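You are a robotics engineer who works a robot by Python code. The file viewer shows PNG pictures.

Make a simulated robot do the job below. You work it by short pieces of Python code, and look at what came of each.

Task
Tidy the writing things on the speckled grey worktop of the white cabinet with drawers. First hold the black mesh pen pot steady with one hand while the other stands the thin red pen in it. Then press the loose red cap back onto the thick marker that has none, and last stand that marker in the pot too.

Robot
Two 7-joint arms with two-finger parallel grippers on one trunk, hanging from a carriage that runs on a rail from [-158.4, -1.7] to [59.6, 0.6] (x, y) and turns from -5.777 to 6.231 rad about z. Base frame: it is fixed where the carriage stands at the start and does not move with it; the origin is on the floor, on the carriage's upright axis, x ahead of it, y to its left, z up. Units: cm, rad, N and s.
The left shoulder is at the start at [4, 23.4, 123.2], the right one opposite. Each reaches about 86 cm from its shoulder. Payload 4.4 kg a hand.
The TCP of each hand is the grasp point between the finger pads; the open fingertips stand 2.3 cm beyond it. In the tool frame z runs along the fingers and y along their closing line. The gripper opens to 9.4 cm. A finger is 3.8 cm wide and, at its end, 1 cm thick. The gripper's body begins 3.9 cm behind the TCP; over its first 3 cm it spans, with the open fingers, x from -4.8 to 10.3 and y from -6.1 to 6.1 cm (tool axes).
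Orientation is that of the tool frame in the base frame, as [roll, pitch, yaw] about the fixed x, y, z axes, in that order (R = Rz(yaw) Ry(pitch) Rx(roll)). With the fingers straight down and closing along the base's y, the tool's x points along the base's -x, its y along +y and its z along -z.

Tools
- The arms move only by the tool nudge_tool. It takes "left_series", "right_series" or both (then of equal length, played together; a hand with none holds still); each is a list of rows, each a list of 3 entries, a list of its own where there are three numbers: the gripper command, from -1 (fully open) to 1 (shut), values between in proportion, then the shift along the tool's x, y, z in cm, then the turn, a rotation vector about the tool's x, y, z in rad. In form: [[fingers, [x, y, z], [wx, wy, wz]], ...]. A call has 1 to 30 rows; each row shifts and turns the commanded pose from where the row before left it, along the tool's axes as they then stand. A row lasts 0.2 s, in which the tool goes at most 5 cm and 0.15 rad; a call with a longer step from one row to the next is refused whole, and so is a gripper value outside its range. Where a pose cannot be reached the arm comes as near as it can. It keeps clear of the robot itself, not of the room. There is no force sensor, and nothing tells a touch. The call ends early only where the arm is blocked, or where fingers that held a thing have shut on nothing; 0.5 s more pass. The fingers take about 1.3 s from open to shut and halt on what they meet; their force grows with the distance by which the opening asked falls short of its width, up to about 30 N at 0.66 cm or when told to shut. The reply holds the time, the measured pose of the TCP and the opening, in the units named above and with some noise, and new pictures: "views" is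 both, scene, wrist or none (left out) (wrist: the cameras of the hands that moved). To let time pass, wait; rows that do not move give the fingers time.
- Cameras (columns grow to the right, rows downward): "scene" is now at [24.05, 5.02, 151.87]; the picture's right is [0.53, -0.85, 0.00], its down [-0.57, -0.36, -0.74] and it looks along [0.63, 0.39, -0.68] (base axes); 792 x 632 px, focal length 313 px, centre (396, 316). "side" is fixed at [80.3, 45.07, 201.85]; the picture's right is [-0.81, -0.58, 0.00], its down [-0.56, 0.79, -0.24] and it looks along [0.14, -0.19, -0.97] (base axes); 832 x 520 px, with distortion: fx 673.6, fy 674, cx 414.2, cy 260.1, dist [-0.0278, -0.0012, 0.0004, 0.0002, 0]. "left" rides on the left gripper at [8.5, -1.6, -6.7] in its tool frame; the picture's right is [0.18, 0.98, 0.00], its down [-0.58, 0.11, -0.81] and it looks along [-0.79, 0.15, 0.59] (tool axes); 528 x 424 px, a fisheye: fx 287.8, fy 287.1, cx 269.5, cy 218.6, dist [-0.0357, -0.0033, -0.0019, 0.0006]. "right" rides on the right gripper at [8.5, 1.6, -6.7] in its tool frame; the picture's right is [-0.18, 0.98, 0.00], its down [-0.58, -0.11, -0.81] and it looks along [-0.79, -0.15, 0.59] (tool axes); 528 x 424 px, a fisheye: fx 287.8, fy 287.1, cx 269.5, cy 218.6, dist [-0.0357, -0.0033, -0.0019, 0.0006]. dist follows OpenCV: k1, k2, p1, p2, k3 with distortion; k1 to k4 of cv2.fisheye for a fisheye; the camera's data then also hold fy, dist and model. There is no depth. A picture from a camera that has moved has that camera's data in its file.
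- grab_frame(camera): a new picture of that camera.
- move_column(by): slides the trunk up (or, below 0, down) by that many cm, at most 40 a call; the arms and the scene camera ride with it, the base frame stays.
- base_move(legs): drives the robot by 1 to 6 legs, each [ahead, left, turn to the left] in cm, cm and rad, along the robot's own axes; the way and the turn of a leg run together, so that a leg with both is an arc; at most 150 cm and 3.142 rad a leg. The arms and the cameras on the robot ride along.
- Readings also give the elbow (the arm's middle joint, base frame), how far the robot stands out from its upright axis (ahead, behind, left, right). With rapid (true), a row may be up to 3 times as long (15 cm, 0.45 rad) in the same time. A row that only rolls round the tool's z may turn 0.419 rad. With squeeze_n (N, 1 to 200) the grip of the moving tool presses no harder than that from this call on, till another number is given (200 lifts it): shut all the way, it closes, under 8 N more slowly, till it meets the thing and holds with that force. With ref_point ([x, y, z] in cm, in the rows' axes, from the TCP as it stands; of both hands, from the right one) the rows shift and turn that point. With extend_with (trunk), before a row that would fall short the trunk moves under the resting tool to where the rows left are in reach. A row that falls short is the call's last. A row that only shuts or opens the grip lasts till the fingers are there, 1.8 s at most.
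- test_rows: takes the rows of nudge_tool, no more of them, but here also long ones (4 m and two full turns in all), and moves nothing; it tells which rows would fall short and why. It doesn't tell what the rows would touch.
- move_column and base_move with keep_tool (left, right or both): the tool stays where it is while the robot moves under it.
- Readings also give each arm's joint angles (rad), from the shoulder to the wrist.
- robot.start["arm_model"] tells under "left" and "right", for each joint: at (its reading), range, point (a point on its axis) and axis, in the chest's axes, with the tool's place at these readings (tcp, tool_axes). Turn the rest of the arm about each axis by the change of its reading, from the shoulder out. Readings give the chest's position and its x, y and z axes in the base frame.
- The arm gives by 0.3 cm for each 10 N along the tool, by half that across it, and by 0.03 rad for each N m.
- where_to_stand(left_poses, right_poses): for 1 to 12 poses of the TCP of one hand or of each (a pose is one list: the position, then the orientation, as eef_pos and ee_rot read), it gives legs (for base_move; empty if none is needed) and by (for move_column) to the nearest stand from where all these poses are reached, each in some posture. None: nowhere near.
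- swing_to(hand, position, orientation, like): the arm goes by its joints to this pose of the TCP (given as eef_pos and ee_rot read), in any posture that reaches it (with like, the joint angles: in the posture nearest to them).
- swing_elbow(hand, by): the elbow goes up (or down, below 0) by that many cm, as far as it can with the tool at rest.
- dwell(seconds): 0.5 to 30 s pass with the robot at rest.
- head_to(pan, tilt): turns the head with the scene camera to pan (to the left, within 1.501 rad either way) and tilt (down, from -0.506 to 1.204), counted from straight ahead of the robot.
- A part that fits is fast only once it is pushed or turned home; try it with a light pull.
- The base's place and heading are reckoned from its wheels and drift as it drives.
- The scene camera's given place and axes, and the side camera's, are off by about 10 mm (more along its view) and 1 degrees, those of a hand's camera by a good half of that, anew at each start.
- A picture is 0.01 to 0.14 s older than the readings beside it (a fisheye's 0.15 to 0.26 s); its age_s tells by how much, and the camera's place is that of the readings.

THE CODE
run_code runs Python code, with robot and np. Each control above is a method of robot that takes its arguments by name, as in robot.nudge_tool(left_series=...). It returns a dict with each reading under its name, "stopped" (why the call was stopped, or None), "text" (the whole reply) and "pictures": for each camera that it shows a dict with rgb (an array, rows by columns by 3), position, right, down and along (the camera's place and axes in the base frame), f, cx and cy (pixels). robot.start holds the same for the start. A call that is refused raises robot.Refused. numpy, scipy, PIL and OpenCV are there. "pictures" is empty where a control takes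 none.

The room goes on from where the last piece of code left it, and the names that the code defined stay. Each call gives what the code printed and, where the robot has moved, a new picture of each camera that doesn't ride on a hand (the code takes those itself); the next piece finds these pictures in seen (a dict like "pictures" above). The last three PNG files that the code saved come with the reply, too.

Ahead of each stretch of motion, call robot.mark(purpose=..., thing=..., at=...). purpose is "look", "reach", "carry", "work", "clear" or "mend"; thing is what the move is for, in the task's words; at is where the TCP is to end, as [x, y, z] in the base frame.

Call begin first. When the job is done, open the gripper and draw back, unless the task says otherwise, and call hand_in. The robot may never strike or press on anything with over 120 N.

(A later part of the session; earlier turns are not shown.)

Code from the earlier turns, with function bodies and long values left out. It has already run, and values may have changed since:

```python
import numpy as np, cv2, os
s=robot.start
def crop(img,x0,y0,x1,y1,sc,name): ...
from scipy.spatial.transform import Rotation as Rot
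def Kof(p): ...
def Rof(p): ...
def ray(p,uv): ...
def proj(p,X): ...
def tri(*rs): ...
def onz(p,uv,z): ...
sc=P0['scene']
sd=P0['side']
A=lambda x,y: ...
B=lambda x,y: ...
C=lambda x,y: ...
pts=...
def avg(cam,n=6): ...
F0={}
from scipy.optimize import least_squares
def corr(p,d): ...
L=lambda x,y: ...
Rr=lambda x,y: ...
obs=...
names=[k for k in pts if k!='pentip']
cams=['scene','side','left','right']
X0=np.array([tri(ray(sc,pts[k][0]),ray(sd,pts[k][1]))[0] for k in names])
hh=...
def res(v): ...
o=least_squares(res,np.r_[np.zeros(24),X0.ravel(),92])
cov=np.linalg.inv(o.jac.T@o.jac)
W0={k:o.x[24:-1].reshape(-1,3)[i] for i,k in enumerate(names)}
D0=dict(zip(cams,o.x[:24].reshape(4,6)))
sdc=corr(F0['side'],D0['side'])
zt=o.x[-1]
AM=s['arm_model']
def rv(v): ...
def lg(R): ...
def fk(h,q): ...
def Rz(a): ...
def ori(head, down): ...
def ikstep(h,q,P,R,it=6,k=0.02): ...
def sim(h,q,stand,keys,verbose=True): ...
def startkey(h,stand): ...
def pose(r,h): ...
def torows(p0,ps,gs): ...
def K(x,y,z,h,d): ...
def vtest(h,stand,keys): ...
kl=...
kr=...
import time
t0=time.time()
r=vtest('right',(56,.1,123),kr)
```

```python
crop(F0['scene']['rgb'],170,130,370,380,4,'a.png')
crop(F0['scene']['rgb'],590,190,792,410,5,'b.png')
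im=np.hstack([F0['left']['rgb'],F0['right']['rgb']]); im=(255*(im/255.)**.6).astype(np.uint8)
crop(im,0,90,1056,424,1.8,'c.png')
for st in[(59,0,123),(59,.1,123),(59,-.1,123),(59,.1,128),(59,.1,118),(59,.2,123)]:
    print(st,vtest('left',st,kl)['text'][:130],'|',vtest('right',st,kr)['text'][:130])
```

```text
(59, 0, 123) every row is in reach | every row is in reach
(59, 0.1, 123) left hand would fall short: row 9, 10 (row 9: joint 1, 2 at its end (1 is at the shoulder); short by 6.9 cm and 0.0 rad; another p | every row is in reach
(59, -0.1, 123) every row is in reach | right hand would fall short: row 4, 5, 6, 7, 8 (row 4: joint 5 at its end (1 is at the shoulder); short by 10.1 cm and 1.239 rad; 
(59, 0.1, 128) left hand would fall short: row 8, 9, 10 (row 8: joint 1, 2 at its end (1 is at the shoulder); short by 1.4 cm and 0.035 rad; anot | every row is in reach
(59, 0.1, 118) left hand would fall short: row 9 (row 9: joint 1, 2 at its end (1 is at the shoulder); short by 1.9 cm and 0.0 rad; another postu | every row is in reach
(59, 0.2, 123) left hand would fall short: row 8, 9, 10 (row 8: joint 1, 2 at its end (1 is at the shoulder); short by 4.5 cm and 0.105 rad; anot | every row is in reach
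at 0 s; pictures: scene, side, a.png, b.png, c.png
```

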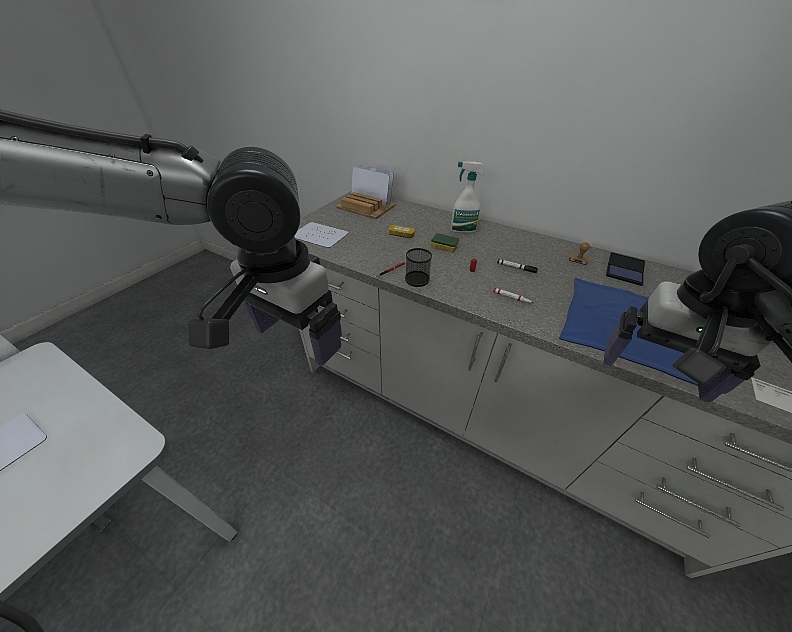

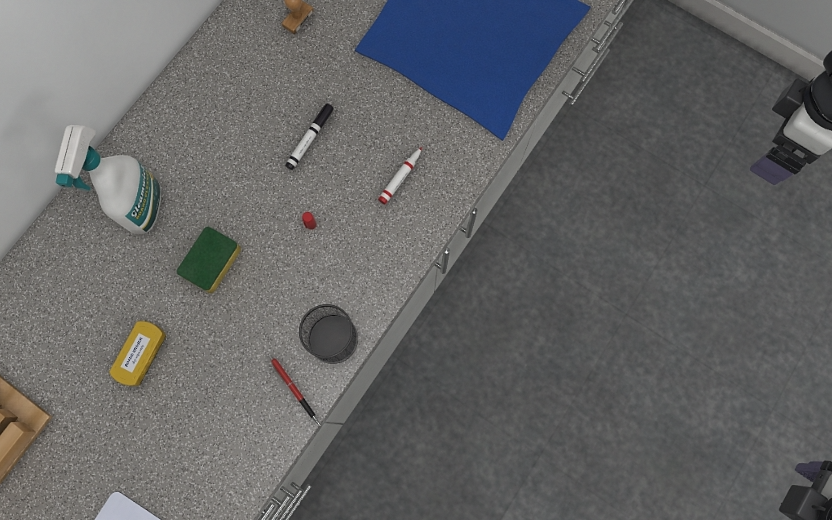

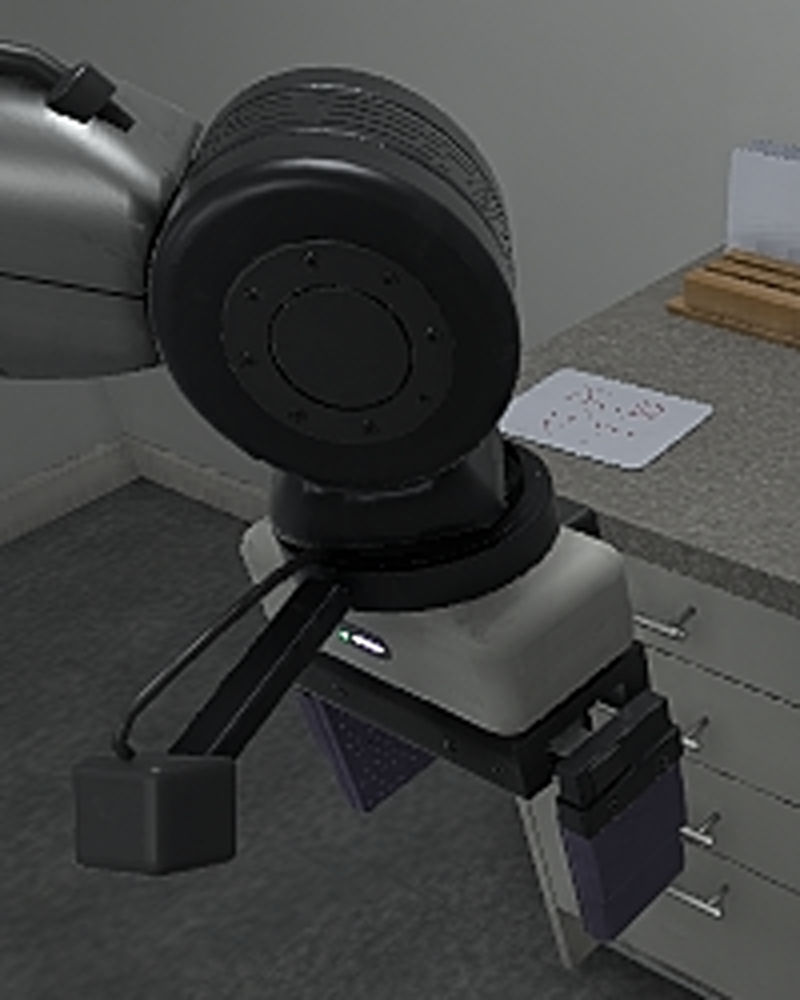

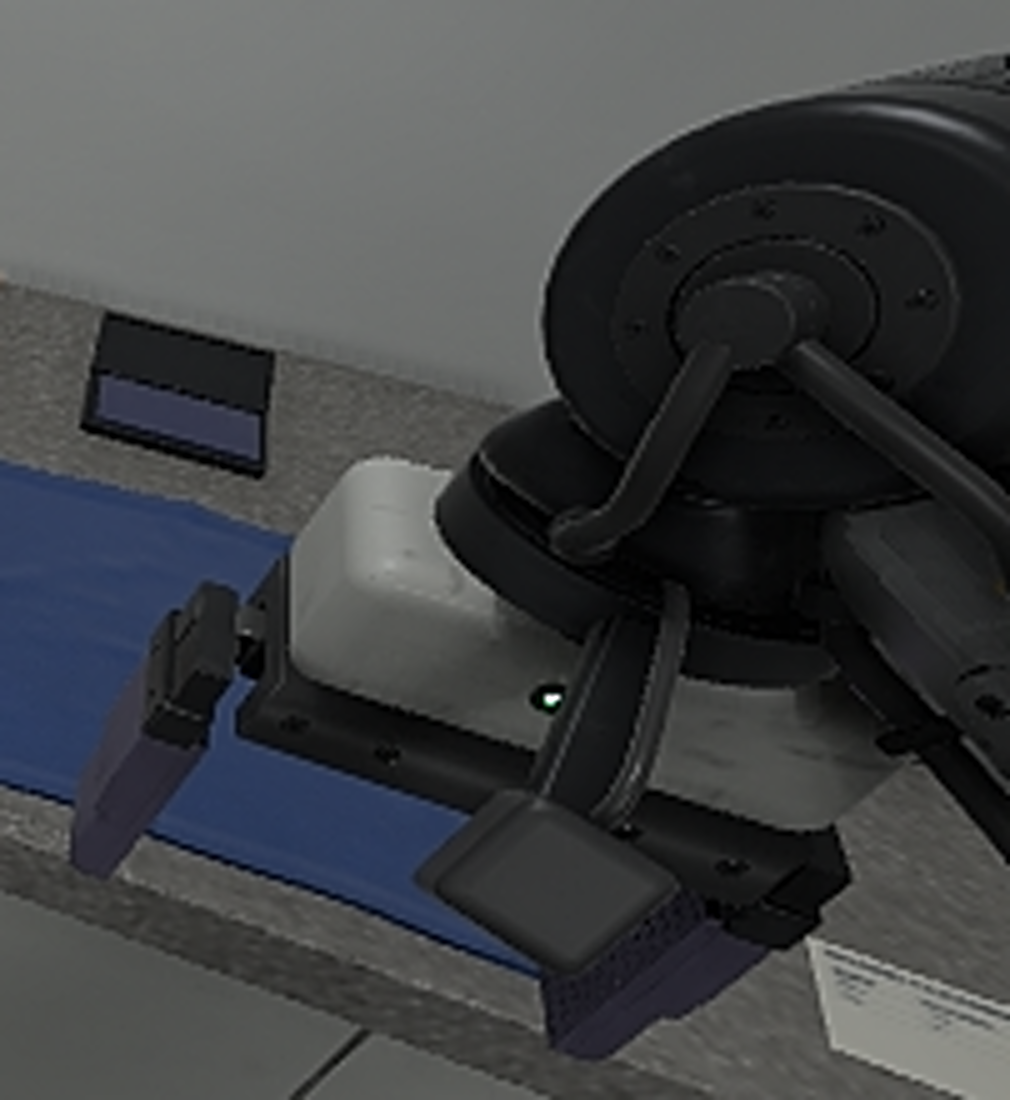

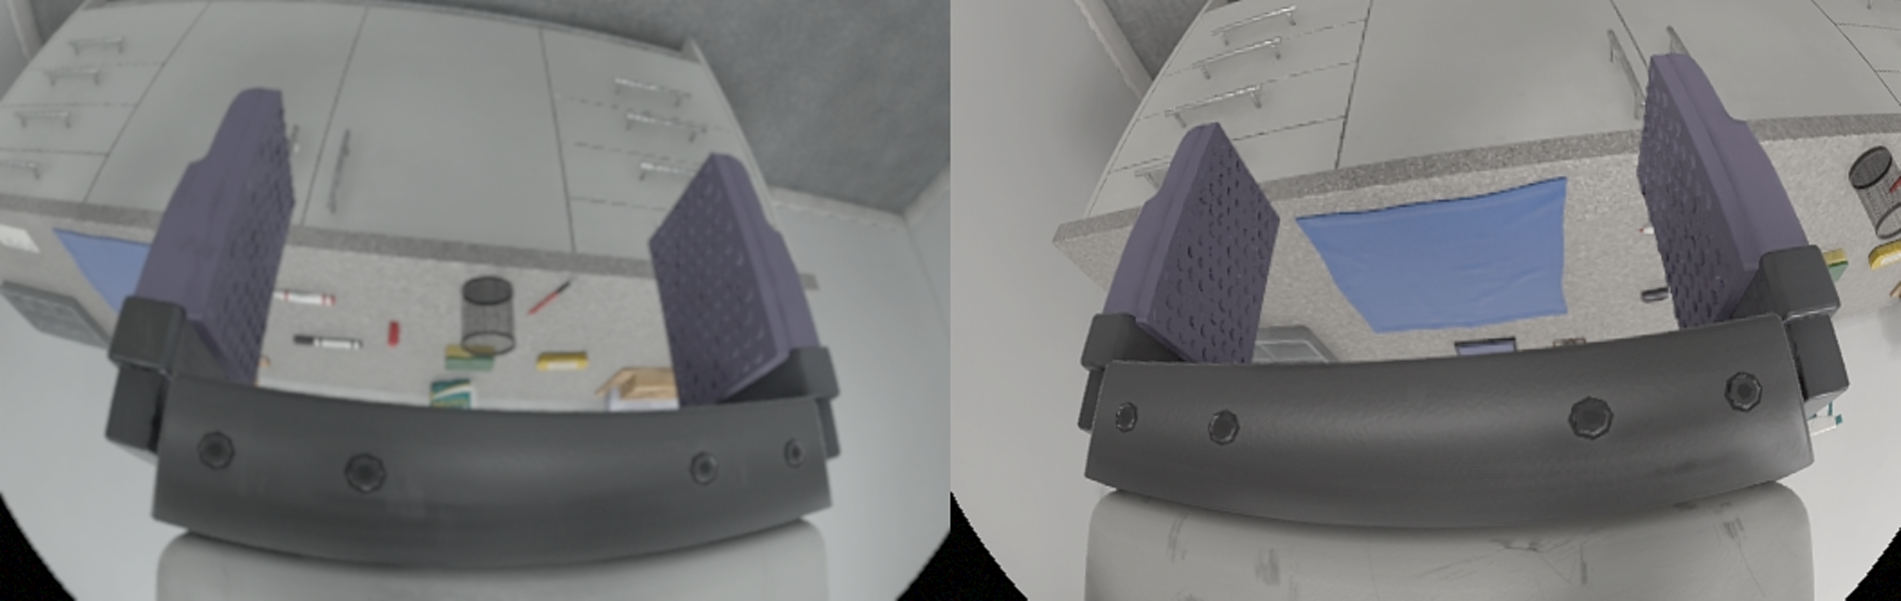

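```python
def toolcam(h):
    P,R=pose(s,h);p=s['pictures'][h];q={k:v for k,v in p.items() if k!='rgb'}
    q['position']=R.T@(p['position']-P)
    for k in('right','down','along'): q[k]=R.T@p[k]
    return q
TC={h:toolcam(h) for h in('left','right')}
for h in TC: print(h,TC[h]['position'],Rof(TC[h]).T)
G=lambda x,y:((x+.5)/1.8-.5,90+(y+.5)/1.8-.5)
G2=lambda x,y:((x+.5)/1.8-.5-528,90+(y+.5)/1.8-.5)
gob={'left':{'s-2':G(215,450),'s-1':G(365,472),'s1':G(704,467),'s2':G(794,452),'r-a':G(170,373),'r-b':G(152,516),'r+a':G(815,397),'r+b':G(832,504),'f-n':G(281,90),'f-f':G(295,205),'f+n':G(712,153),'f+f':G(648,243)},
'right':{'s-2':G2(1126,416),'s-1':G2(1223,427),'s1':G2(1590,417),'s2':G2(1743,391),'r-a':G2(1106,362),'r-b':G2(1085,476),'r+a':G2(1779,314),'r+b':G2(1814,460),'f-n':G2(1217,122),'f-f':G2(1280,217),'f+n':G2(1651,56),'f+f':G2(1636,180)}}
def gpts(g,w):
    xr,yr,za,zb,y1,y2,zs,xf=g
    return {'s-2':[xr,-y2,zs],'s-1':[xr,-y1,zs],'s1':[xr,y1,zs],'s2':[xr,y2,zs],'r-a':[xr,-yr,za],'r-b':[xr,-yr,zb],'r+a':[xr,yr,za],'r+b':[xr,yr,zb],'f-n':[xf,-w/2,2.3],'f-f':[-xf,-w/2,2.3],'f+n':[xf,w/2,2.3],'f+f':[-xf,w/2,2.3]}
def gres(v):
    r=[];g=v[12:20]
    for i,h in enumerate(('left','right')):
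        d=v[6*i:6*i+6];c=corr(TC[h],d);X=gpts(g,9.42)
        for k,uv in gob[h].items(): r+=list((proj(c,X[k])[0]-uv)/(0.6 if k[0]=='s' else 1.2))
        r+=list(d[:3]/.4)+list(d[3:]/.007)
    r+=[(g[7]-1.9)/.1,(g[2]+3.9)/.3]
    return np.array(r)
og=least_squares(gres,np.r_[np.zeros(12),2.5,5,-3.9,-5.5,2,4,-4.7,1.9])
print(og.cost,og.x[:12].reshape(2,6),og.x[12:]);print(np.sqrt(np.diag(np.linalg.inv(og.jac.T@og.jac))));print(og.fun)
```

```text
left [ 8.554 -1.619 -6.918] [[ 0.184  0.983 -0.001]
 [-0.581  0.108 -0.806]
 [-0.793  0.149  0.591]]
right [ 8.566  1.411 -6.832] [[-0.186  0.983 -0.001]
 [-0.579 -0.11  -0.808]
 [-0.794 -0.15   0.59 ]]
16.618698240458333 [[-0.294 -1.086  0.827 -0.004  0.009  0.003]
 [ 0.229 -0.288  0.941  0.002 -0.005 -0.002]] [ 2.657  4.612 -3.853 -5.69   2.125  3.878 -4.684  1.858]
[0.048 0.059 0.051 0.005 0.004 0.002 0.042 0.057 0.051 0.005 0.004 0.002 0.093 0.068 0.048 0.041 0.032 0.057 0.04  0.026]
[ 0.217 -0.556 -0.291  0.117 -0.438  0.177  0.474  0.056  1.374  0.01  -0.887  0.147  0.129  0.467  0.683 -0.009  0.018  0.379  0.358  0.191 -0.288
 -0.526 -0.615  0.046 -0.735 -2.714  2.066 -0.634  1.233  0.473 -0.133  0.466  0.612 -0.13   0.467  0.148 -0.229 -0.119 -0.232 -0.107 -1.097 -0.749
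 -0.211  0.037 -0.546  0.257  0.081 -0.342  0.223  1.06  -0.273  0.092 -0.091 -1.288  0.573 -0.719  2.353  0.357 -0.763 -0.23  -0.416  0.157]
at 0 s; pictures: none, as the robot has not moved
```

```python
def solve(h,q,P,R,it=40):
    for i in range(it):
        p,Rt,J,_=fk(h,q);e=np.r_[P-p,30*lg(R@Rt.T)]
        if np.linalg.norm(e)<.01:break
        dq=J.T@np.linalg.solve(J@J.T+.5*np.eye(6),e);q=q+dq*min(1,.4/np.abs(dq).max())
    return q,np.linalg.norm(e)
def swivels(h,q0,stand,pose_,n=24):
    c=np.array([stand[0],.5,stand[2]]);Rb=Rz(stand[1]);P=Rb.T@(pose_[0]-c);R=Rb.T@pose_[1]
    q,e=solve(h,np.array(q0,float),P,R);out=[]
    for sg in(1,-1):
        qq=q.copy();prev=None;l=[]
        for i in range(n):
            p,Rt,J,pt=fk(h,qq);N=np.linalg.svd(J)[2][-1]
            if prev is None:N=N*np.sign(N[0])*sg
            elif N@prev<0:N=-N
            prev=N;l.append((qq.copy(),Rb@pt[3]+c));qq,e=solve(h,qq+.15*N,P,R)
        out=l[::-1]+out if sg==1 else out+l[1:]
    return out
for stand,hd in[((59,0,123),75),((59,0,123),90),((59,0,130),80),((59,0,123),60)]:
    print(stand,hd)
    for q,e in swivels('right',[.9,-.1,-1.3,1.4,-2.9,.6,.3],stand,K(97.5,39.3,99,hd,12),14)[::2]:
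        print('  ',q.round(2),e.round(0),'clr %.1f'%np.hypot(max(92.3-e[0],0),max(e[2]-92.7,0)))
```

```text
(59, 0, 123) 75
   [ 1.33 -0.37 -1.96  1.3  -3.54  0.44  1.95] [ 96.  -7. 114.] clr 21.2
   [ 1.24 -0.34 -1.86  1.3  -3.44  0.4   1.7 ] [ 95.  -7. 111.] clr 18.3
   [ 1.15 -0.32 -1.77  1.3  -3.33  0.38  1.46] [ 94.  -8. 108.] clr 15.8
   [ 1.07 -0.31 -1.68  1.3  -3.21  0.37  1.21] [ 93.  -8. 106.] clr 13.4
   [ 0.99 -0.31 -1.59  1.3  -3.08  0.37  0.97] [ 92.  -9. 104.] clr 11.2
   [ 0.91 -0.31 -1.5   1.3  -2.96  0.38  0.72] [ 91.  -9. 102.] clr 9.3
   [ 0.82 -0.32 -1.4   1.3  -2.85  0.4   0.48] [ 89.  -8. 100.] clr 8.0
   [ 0.73 -0.34 -1.3   1.3  -2.75  0.44  0.24] [86. -8. 98.] clr 7.9
   [ 0.62 -0.37 -1.19  1.3  -2.68  0.48 -0.  ] [84. -7. 96.] clr 9.3
   [ 0.51 -0.42 -1.06  1.3  -2.63  0.55 -0.23] [81. -5. 95.] clr 12.0
   [ 0.4  -0.49 -0.93  1.3  -2.61  0.62 -0.46] [77. -3. 94.] clr 15.3
   [ 0.28 -0.57 -0.8   1.3  -2.62  0.69 -0.67] [73. -1. 95.] clr 18.9
   [ 0.17 -0.67 -0.66  1.3  -2.65  0.77 -0.87] [70.  2. 96.] clr 22.4
   [ 0.06 -0.79 -0.53  1.3  -2.7   0.84 -1.07] [67.  5. 98.] clr 25.6
(59, 0, 123) 90
   [ 1.21 -0.32 -1.79  1.2  -3.45  0.02  1.59] [ 95.  -8. 110.] clr 17.3
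   [ 1.2  -0.32 -1.78  1.2  -3.24  0.02  1.38] [ 95.  -8. 110.] clr 17.2
   [ 1.2  -0.32 -1.78  1.2  -3.03  0.02  1.16] [ 95.  -8. 110.] clr 17.1
   [ 1.2  -0.32 -1.78  1.2  -2.82  0.02  0.95] [ 95.  -8. 110.] clr 17.0
   [ 1.19 -0.32 -1.77  1.2  -2.61  0.02  0.73] [ 95.  -8. 110.] clr 16.9
   [ 1.19 -0.32 -1.76  1.2  -2.4   0.02  0.52] [ 95.  -8. 109.] clr 16.8
   [ 1.18 -0.32 -1.76  1.2  -2.2   0.03  0.3 ] [ 95.  -8. 109.] clr 16.6
   [ 1.17 -0.31 -1.74  1.2  -2.    0.04  0.08] [ 95.  -8. 109.] clr 16.2
   [ 1.13 -0.31 -1.69  1.2  -1.82  0.08 -0.15] [ 94.  -9. 108.] clr 15.1
   [ 1.03 -0.3  -1.56  1.2  -1.78  0.19 -0.34] [ 93.  -9. 105.] clr 12.3
   [ 0.89 -0.31 -1.4   1.2  -1.85  0.33 -0.48] [ 90.  -8. 102.] clr 9.2
   [ 0.76 -0.35 -1.23  1.2  -1.93  0.47 -0.6 ] [87. -7. 99.] clr 8.0
   [ 0.63 -0.4  -1.06  1.2  -2.03  0.61 -0.71] [84. -6. 97.] clr 9.4
   [ 0.51 -0.47 -0.9   1.2  -2.14  0.74 -0.83] [80. -4. 96.] clr 12.3
(59, 0, 130) 80
   [ 1.03 -0.34 -1.81  1.11 -3.8   0.18  1.83] [ 92.  -8. 112.] clr 19.1
   [ 0.99 -0.33 -1.75  1.11 -3.64  0.15  1.59] [ 91.  -8. 111.] clr 18.0
   [ 0.96 -0.33 -1.71  1.11 -3.46  0.14  1.36] [ 91.  -8. 110.] clr 17.1
   [ 0.93 -0.33 -1.67  1.11 -3.28  0.13  1.13] [ 90.  -8. 109.] clr 16.5
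   [ 0.9  -0.32 -1.63  1.11 -3.09  0.13  0.89] [ 90.  -8. 108.] clr 15.9
   [ 0.87 -0.32 -1.59  1.11 -2.91  0.13  0.66] [ 89.  -8. 108.] clr 15.3
   [ 0.84 -0.32 -1.55  1.11 -2.73  0.14  0.43] [ 89.  -8. 107.] clr 14.7
   [ 0.8  -0.32 -1.5   1.11 -2.55  0.16  0.19] [ 88.  -8. 106.] clr 14.2
   [ 0.75 -0.33 -1.43  1.11 -2.4   0.2  -0.05] [ 87.  -8. 105.] clr 13.6
   [ 0.68 -0.34 -1.33  1.11 -2.28  0.25 -0.28] [ 85.  -8. 104.] clr 13.2
   [ 0.59 -0.37 -1.2   1.11 -2.22  0.34 -0.51] [ 83.  -7. 102.] clr 13.7
   [ 0.48 -0.42 -1.05  1.11 -2.22  0.44 -0.71] [ 80.  -5. 101.] clr 15.3
   [ 0.37 -0.48 -0.89  1.11 -2.26  0.54 -0.89] [ 76.  -3. 101.] clr 17.8
   [ 0.27 -0.57 -0.72  1.11 -2.33  0.65 -1.06] [ 73.  -1. 101.] clr 20.8
(59, 0, 123) 60
   [ 1.42 -0.48 -2.08  1.33 -3.33  0.79  2.01] [ 94.  -3. 117.] clr 24.1
   [ 1.29 -0.42 -1.94  1.33 -3.36  0.76  1.79] [ 94.  -5. 113.] clr 19.9
   [ 1.15 -0.38 -1.8   1.33 -3.37  0.72  1.57] [ 93.  -6. 108.] clr 15.8
   [ 1.01 -0.36 -1.67  1.33 -3.37  0.69  1.34] [ 92.  -7. 105.] clr 11.9
   [ 0.87 -0.35 -1.53  1.33 -3.36  0.66  1.12] [ 89.  -7. 101.] clr 9.0
   [ 0.74 -0.36 -1.4   1.33 -3.34  0.63  0.88] [86. -7. 98.] clr 8.3
   [ 0.61 -0.39 -1.28  1.33 -3.3   0.6   0.65] [83. -6. 96.] clr 9.9
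   [ 0.49 -0.43 -1.16  1.33 -3.26  0.58  0.41] [80. -5. 95.] clr 12.9
   [ 0.38 -0.49 -1.04  1.33 -3.21  0.57  0.17] [76. -3. 94.] clr 16.2
   [ 0.27 -0.55 -0.93  1.33 -3.16  0.57 -0.08] [73. -1. 94.] clr 19.5
   [ 0.16 -0.62 -0.83  1.33 -3.1   0.57 -0.32] [70.  1. 95.] clr 22.7
   [ 0.06 -0.7  -0.73  1.33 -3.05  0.58 -0.56] [67.  3. 96.] clr 25.6
   [-0.04 -0.8  -0.63  1.33 -3.    0.59 -0.81] [64.  5. 98.] clr 28.4
   [-0.15 -0.9  -0.53  1.33 -2.96  0.61 -1.05] [ 62.   7. 101.] clr 30.9
at 0 s; pictures: none, as the robot has not moved
```

```python
kr=[K(99,31,102,97,18),K(98,39.3,99.3,97,15),K(99,31,104,97,20),K(102,20,108,0,65),K(105,12,108,-90,90),K(105,12,95.2,-90,90),K(105,12,105,-90,90),K(105,22,104,20,0)]
r=vtest('right',(59,0,123),kr);print(r['text'])
LOG=[]
def show(r):
    LOG.append(r)
    print('stopped:',r['stopped']);print(r['text'])
if 'every row' in r['text']:
    robot.mark(purpose='reach',thing='black mesh pen pot',at=[98,39.3,99.3])
    r=robot.base_move(legs=[[59,0,0]]);show(r)
    F1={}
    for c in('scene','side','left','right'): F1[c],_=avg(c,4)
    crop(F1['left']['rgb'],0,0,528,424,2,'a.png');crop(F1['right']['rgb'],0,0,528,424,2,'b.png')
    for c in F1: print(c,F1[c]['position'],F1[c]['along'])
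```

```text
right hand would fall short: row 5, 8 (row 5: the arm would meet the other arm; short by 8.5 cm and 1.623 rad; another posture of the arm reaches the last pose; with extend_with the robot looks for a place from which the rows are in reach)
at 0 s; pictures: scene, side
```

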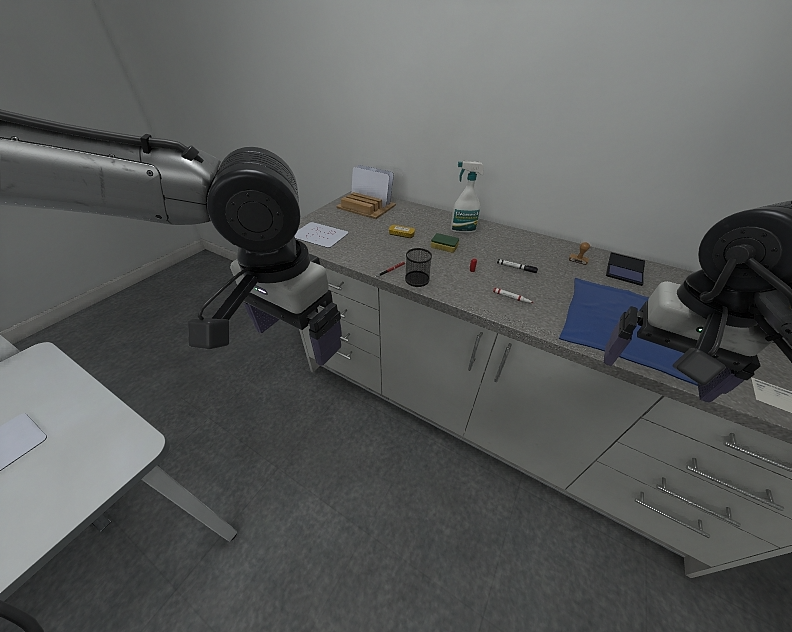

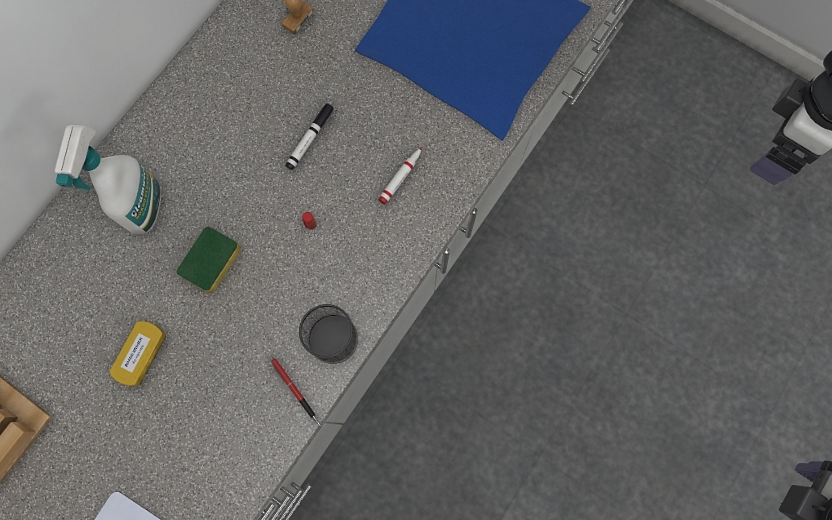

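```python
def vtest2(stand,kl,kr):
    c=np.array([stand[0],.5,stand[2]-123.09]);Rb=Rz(stand[1]);a={}
    for h,keys in(('left',kl),('right',kr)):
        a[h+'_series']=torows(pose(s,h),[(Rb.T@(P-c),Rb.T@R) for P,R in keys],-1)
    return robot.test_rows(**a)['text']
hold=K(98,39.3,99,97,13)
seq=[(K(102,50,106,163,90),K(99,31,102,97,18)),(K(102,49,95.2,163,90),hold),(K(102,50,110,163,90),hold),(K(98,41,116,150,155),hold),(K(98,41,105,150,155),hold),
(K(92,44,114,150,145),K(99,31,104,97,20)),(K(98,42,116,170,90),K(102,20,108,10,65)),(K(112.5,30,108,200,90),K(105,12,105,-90,90)),(K(112.5,27,97,200,90),K(105,12,95.2,-90,90)),(K(112,28,112,200,90),K(105,12,105,-90,90)),(K(108,26,120,200,90),K(107,25,104,30,0)),(K(108,26,112,200,90),K(107,25,104,30,0))]
for st in[(59,0,123),(59,.05,123),(56,0,123)]:
    print(st,vtest2(st,[a for a,b in seq],[b for a,b in seq]))
```

```text
(59, 0, 123) every row is in reach
(59, 0.05, 123) left hand would fall short: row 9 (row 9: joint 1, 2 at its end (1 is at the shoulder); short by 2.2 cm and 0.0 rad; another posture of the arm reaches the last pose; with extend_with the robot looks for a place from which the rows are in reach)
(56, 0, 123) left hand would fall short: row 9 (row 9: joint 1, 2 at its end (1 is at the shoulder); short by 1.9 cm and 0.0 rad; another posture of the arm reaches the last pose; with extend_with the robot looks for a place from which the rows are in reach)
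at 0 s; pictures: scene, side
```

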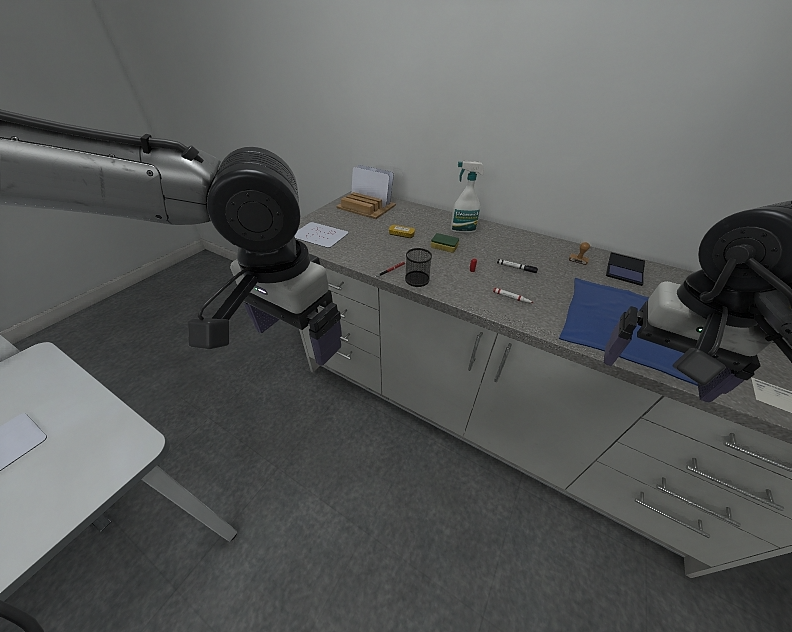

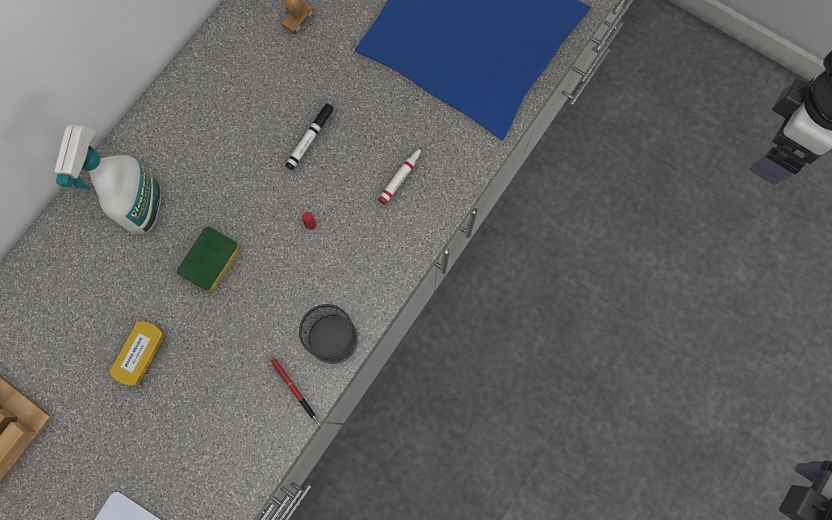

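```python
robot.mark(purpose='reach',thing='black mesh pen pot',at=[98,39.3,99])
r=robot.base_move(legs=[[59.2,0,0]]);show(r)
F1={}
for c in('scene','side','left','right'): F1[c],_=avg(c,4)
crop(F1['left']['rgb'],0,0,528,424,2,'a.png');crop(F1['right']['rgb'],0,0,528,424,2,'b.png')
for c in F1: print(c,F1[c]['position'],F1[c]['along'])
```

```text
stopped: None
t: 3.6
left_eef_pos: [99.34, 29.31, 125.16]
left_ee_rot: [3.141, 0.001, 3.134]
left_width: 9.44
left_joint angles: [-0.323, 2.335, 0.536, 2.098, 2.25, -1.304, 0.766]
left_elbow: [74.82, 50.3, 147.75]
right_eef_pos: [120.01, -12.1, 122.76]
right_ee_rot: [-3.14, 0.001, 3.136]
right_width: 9.4
right_joint angles: [1.6, 0.351, -1.134, 1.272, -1.682, 2.005, -2.238]
right_elbow: [98.8, -33.19, 125.57]
trunk travel left (down, up): [-36.9, 40.1]
robot x, y, heading: [59.04, 0.65, -0.006]
stands out: [66.4, 9.4, 57.7, 42.0]
chest position: [59.25, 0.65, 123.23]
chest axes: [[1.0, -0.0073, 0.0003], [0.0073, 1.0, 0.0001], [-0.0003, -0.0001, 1.0]]
head pan, tilt: [0.557, 0.742]
scene [ 83.29   5.51 151.88] [ 0.629  0.385 -0.675]
side [ 80.3   45.07 201.85] [ 0.139 -0.194 -0.971]
left [ 90.78  27.87 131.92] [ 0.794  0.144 -0.591]
right [111.55 -10.32 129.52] [ 0.792 -0.154 -0.591]
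at 4 s; pictures: scene, side, a.png, b.png
```

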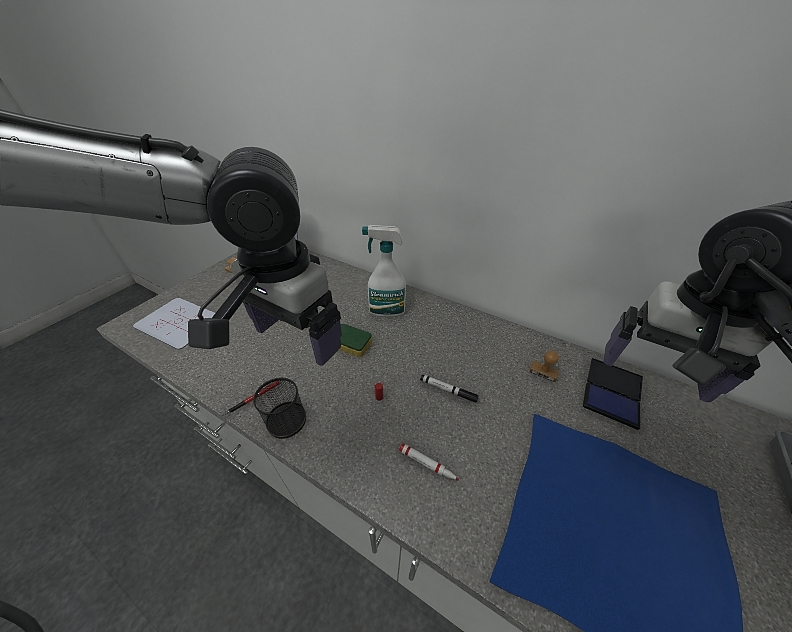

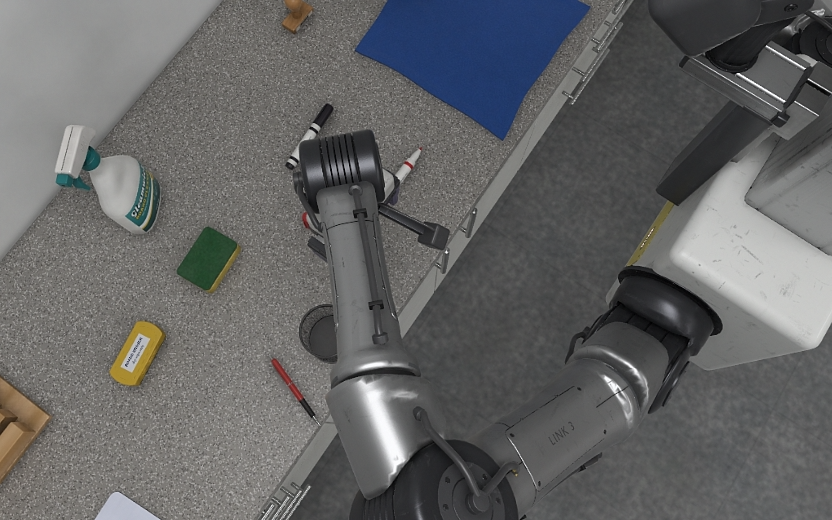

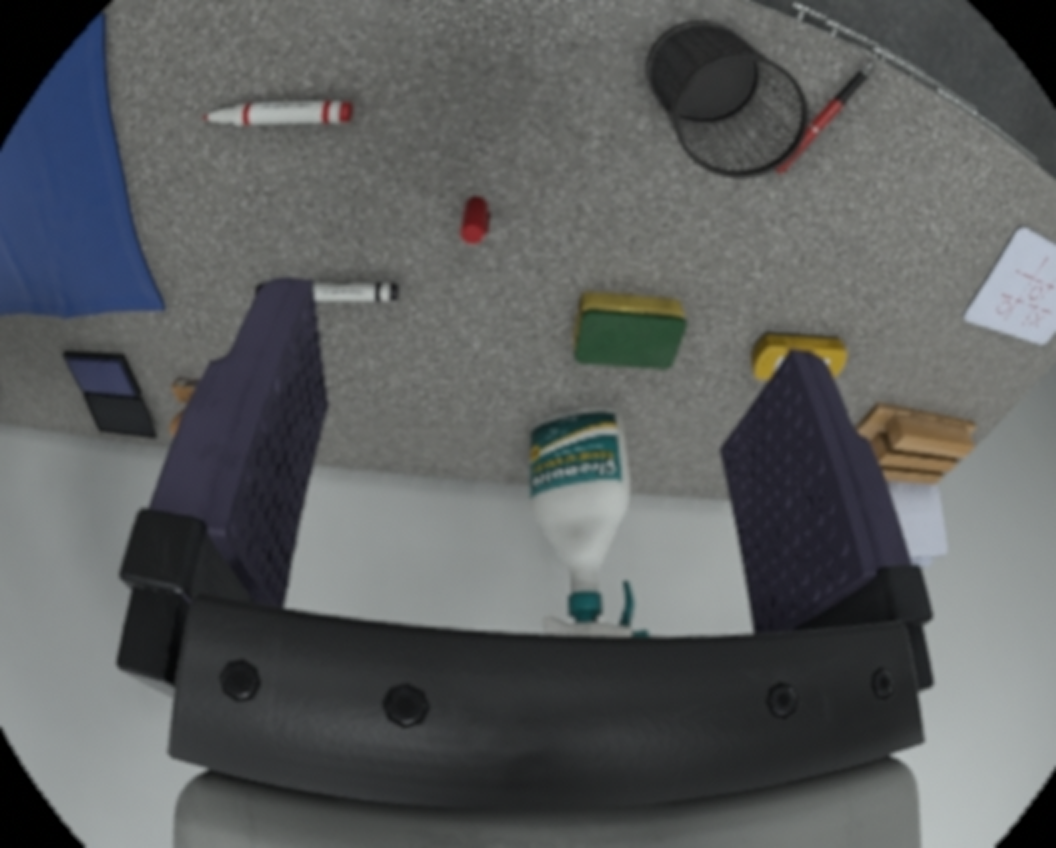

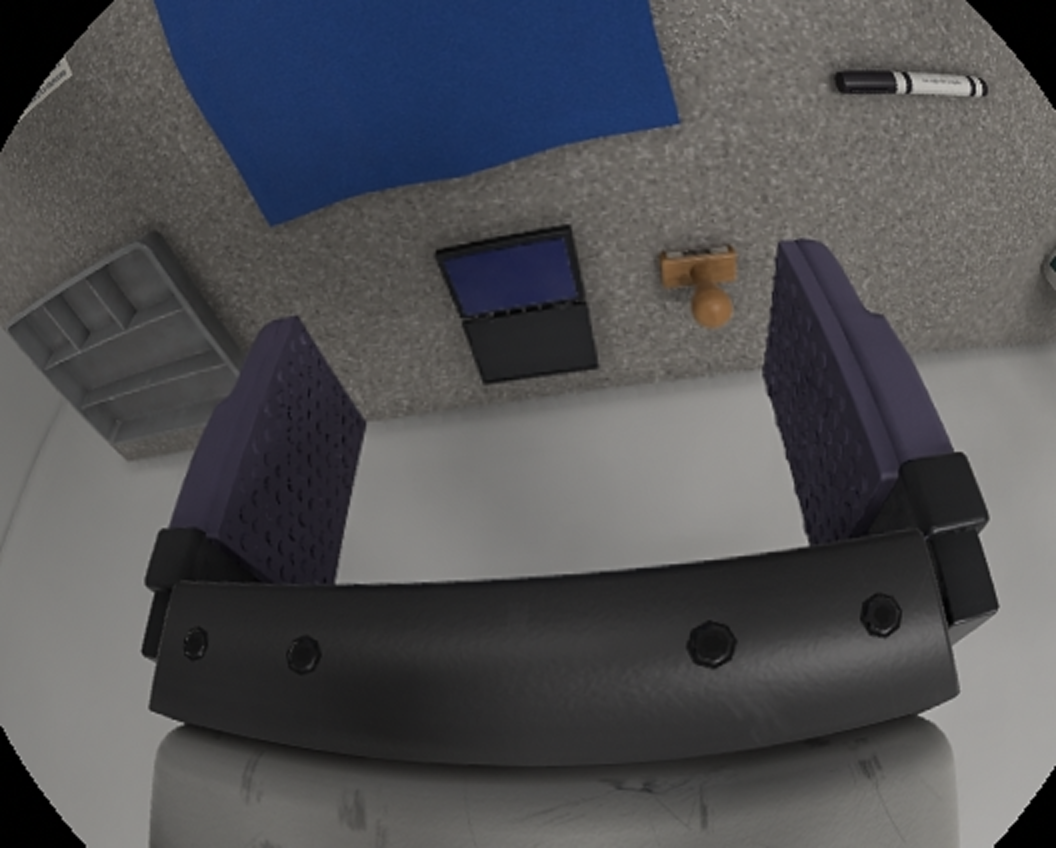

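```python
crop(F1['left']['rgb'],90,30,270,170,6,'a.png')
crop(F1['left']['rgb'],310,0,450,110,8,'b.png')
crop(F1['scene']['rgb'],215,360,490,490,6,'c.png')
```

```text
at 4 s; pictures: a.png, b.png, c.png
```

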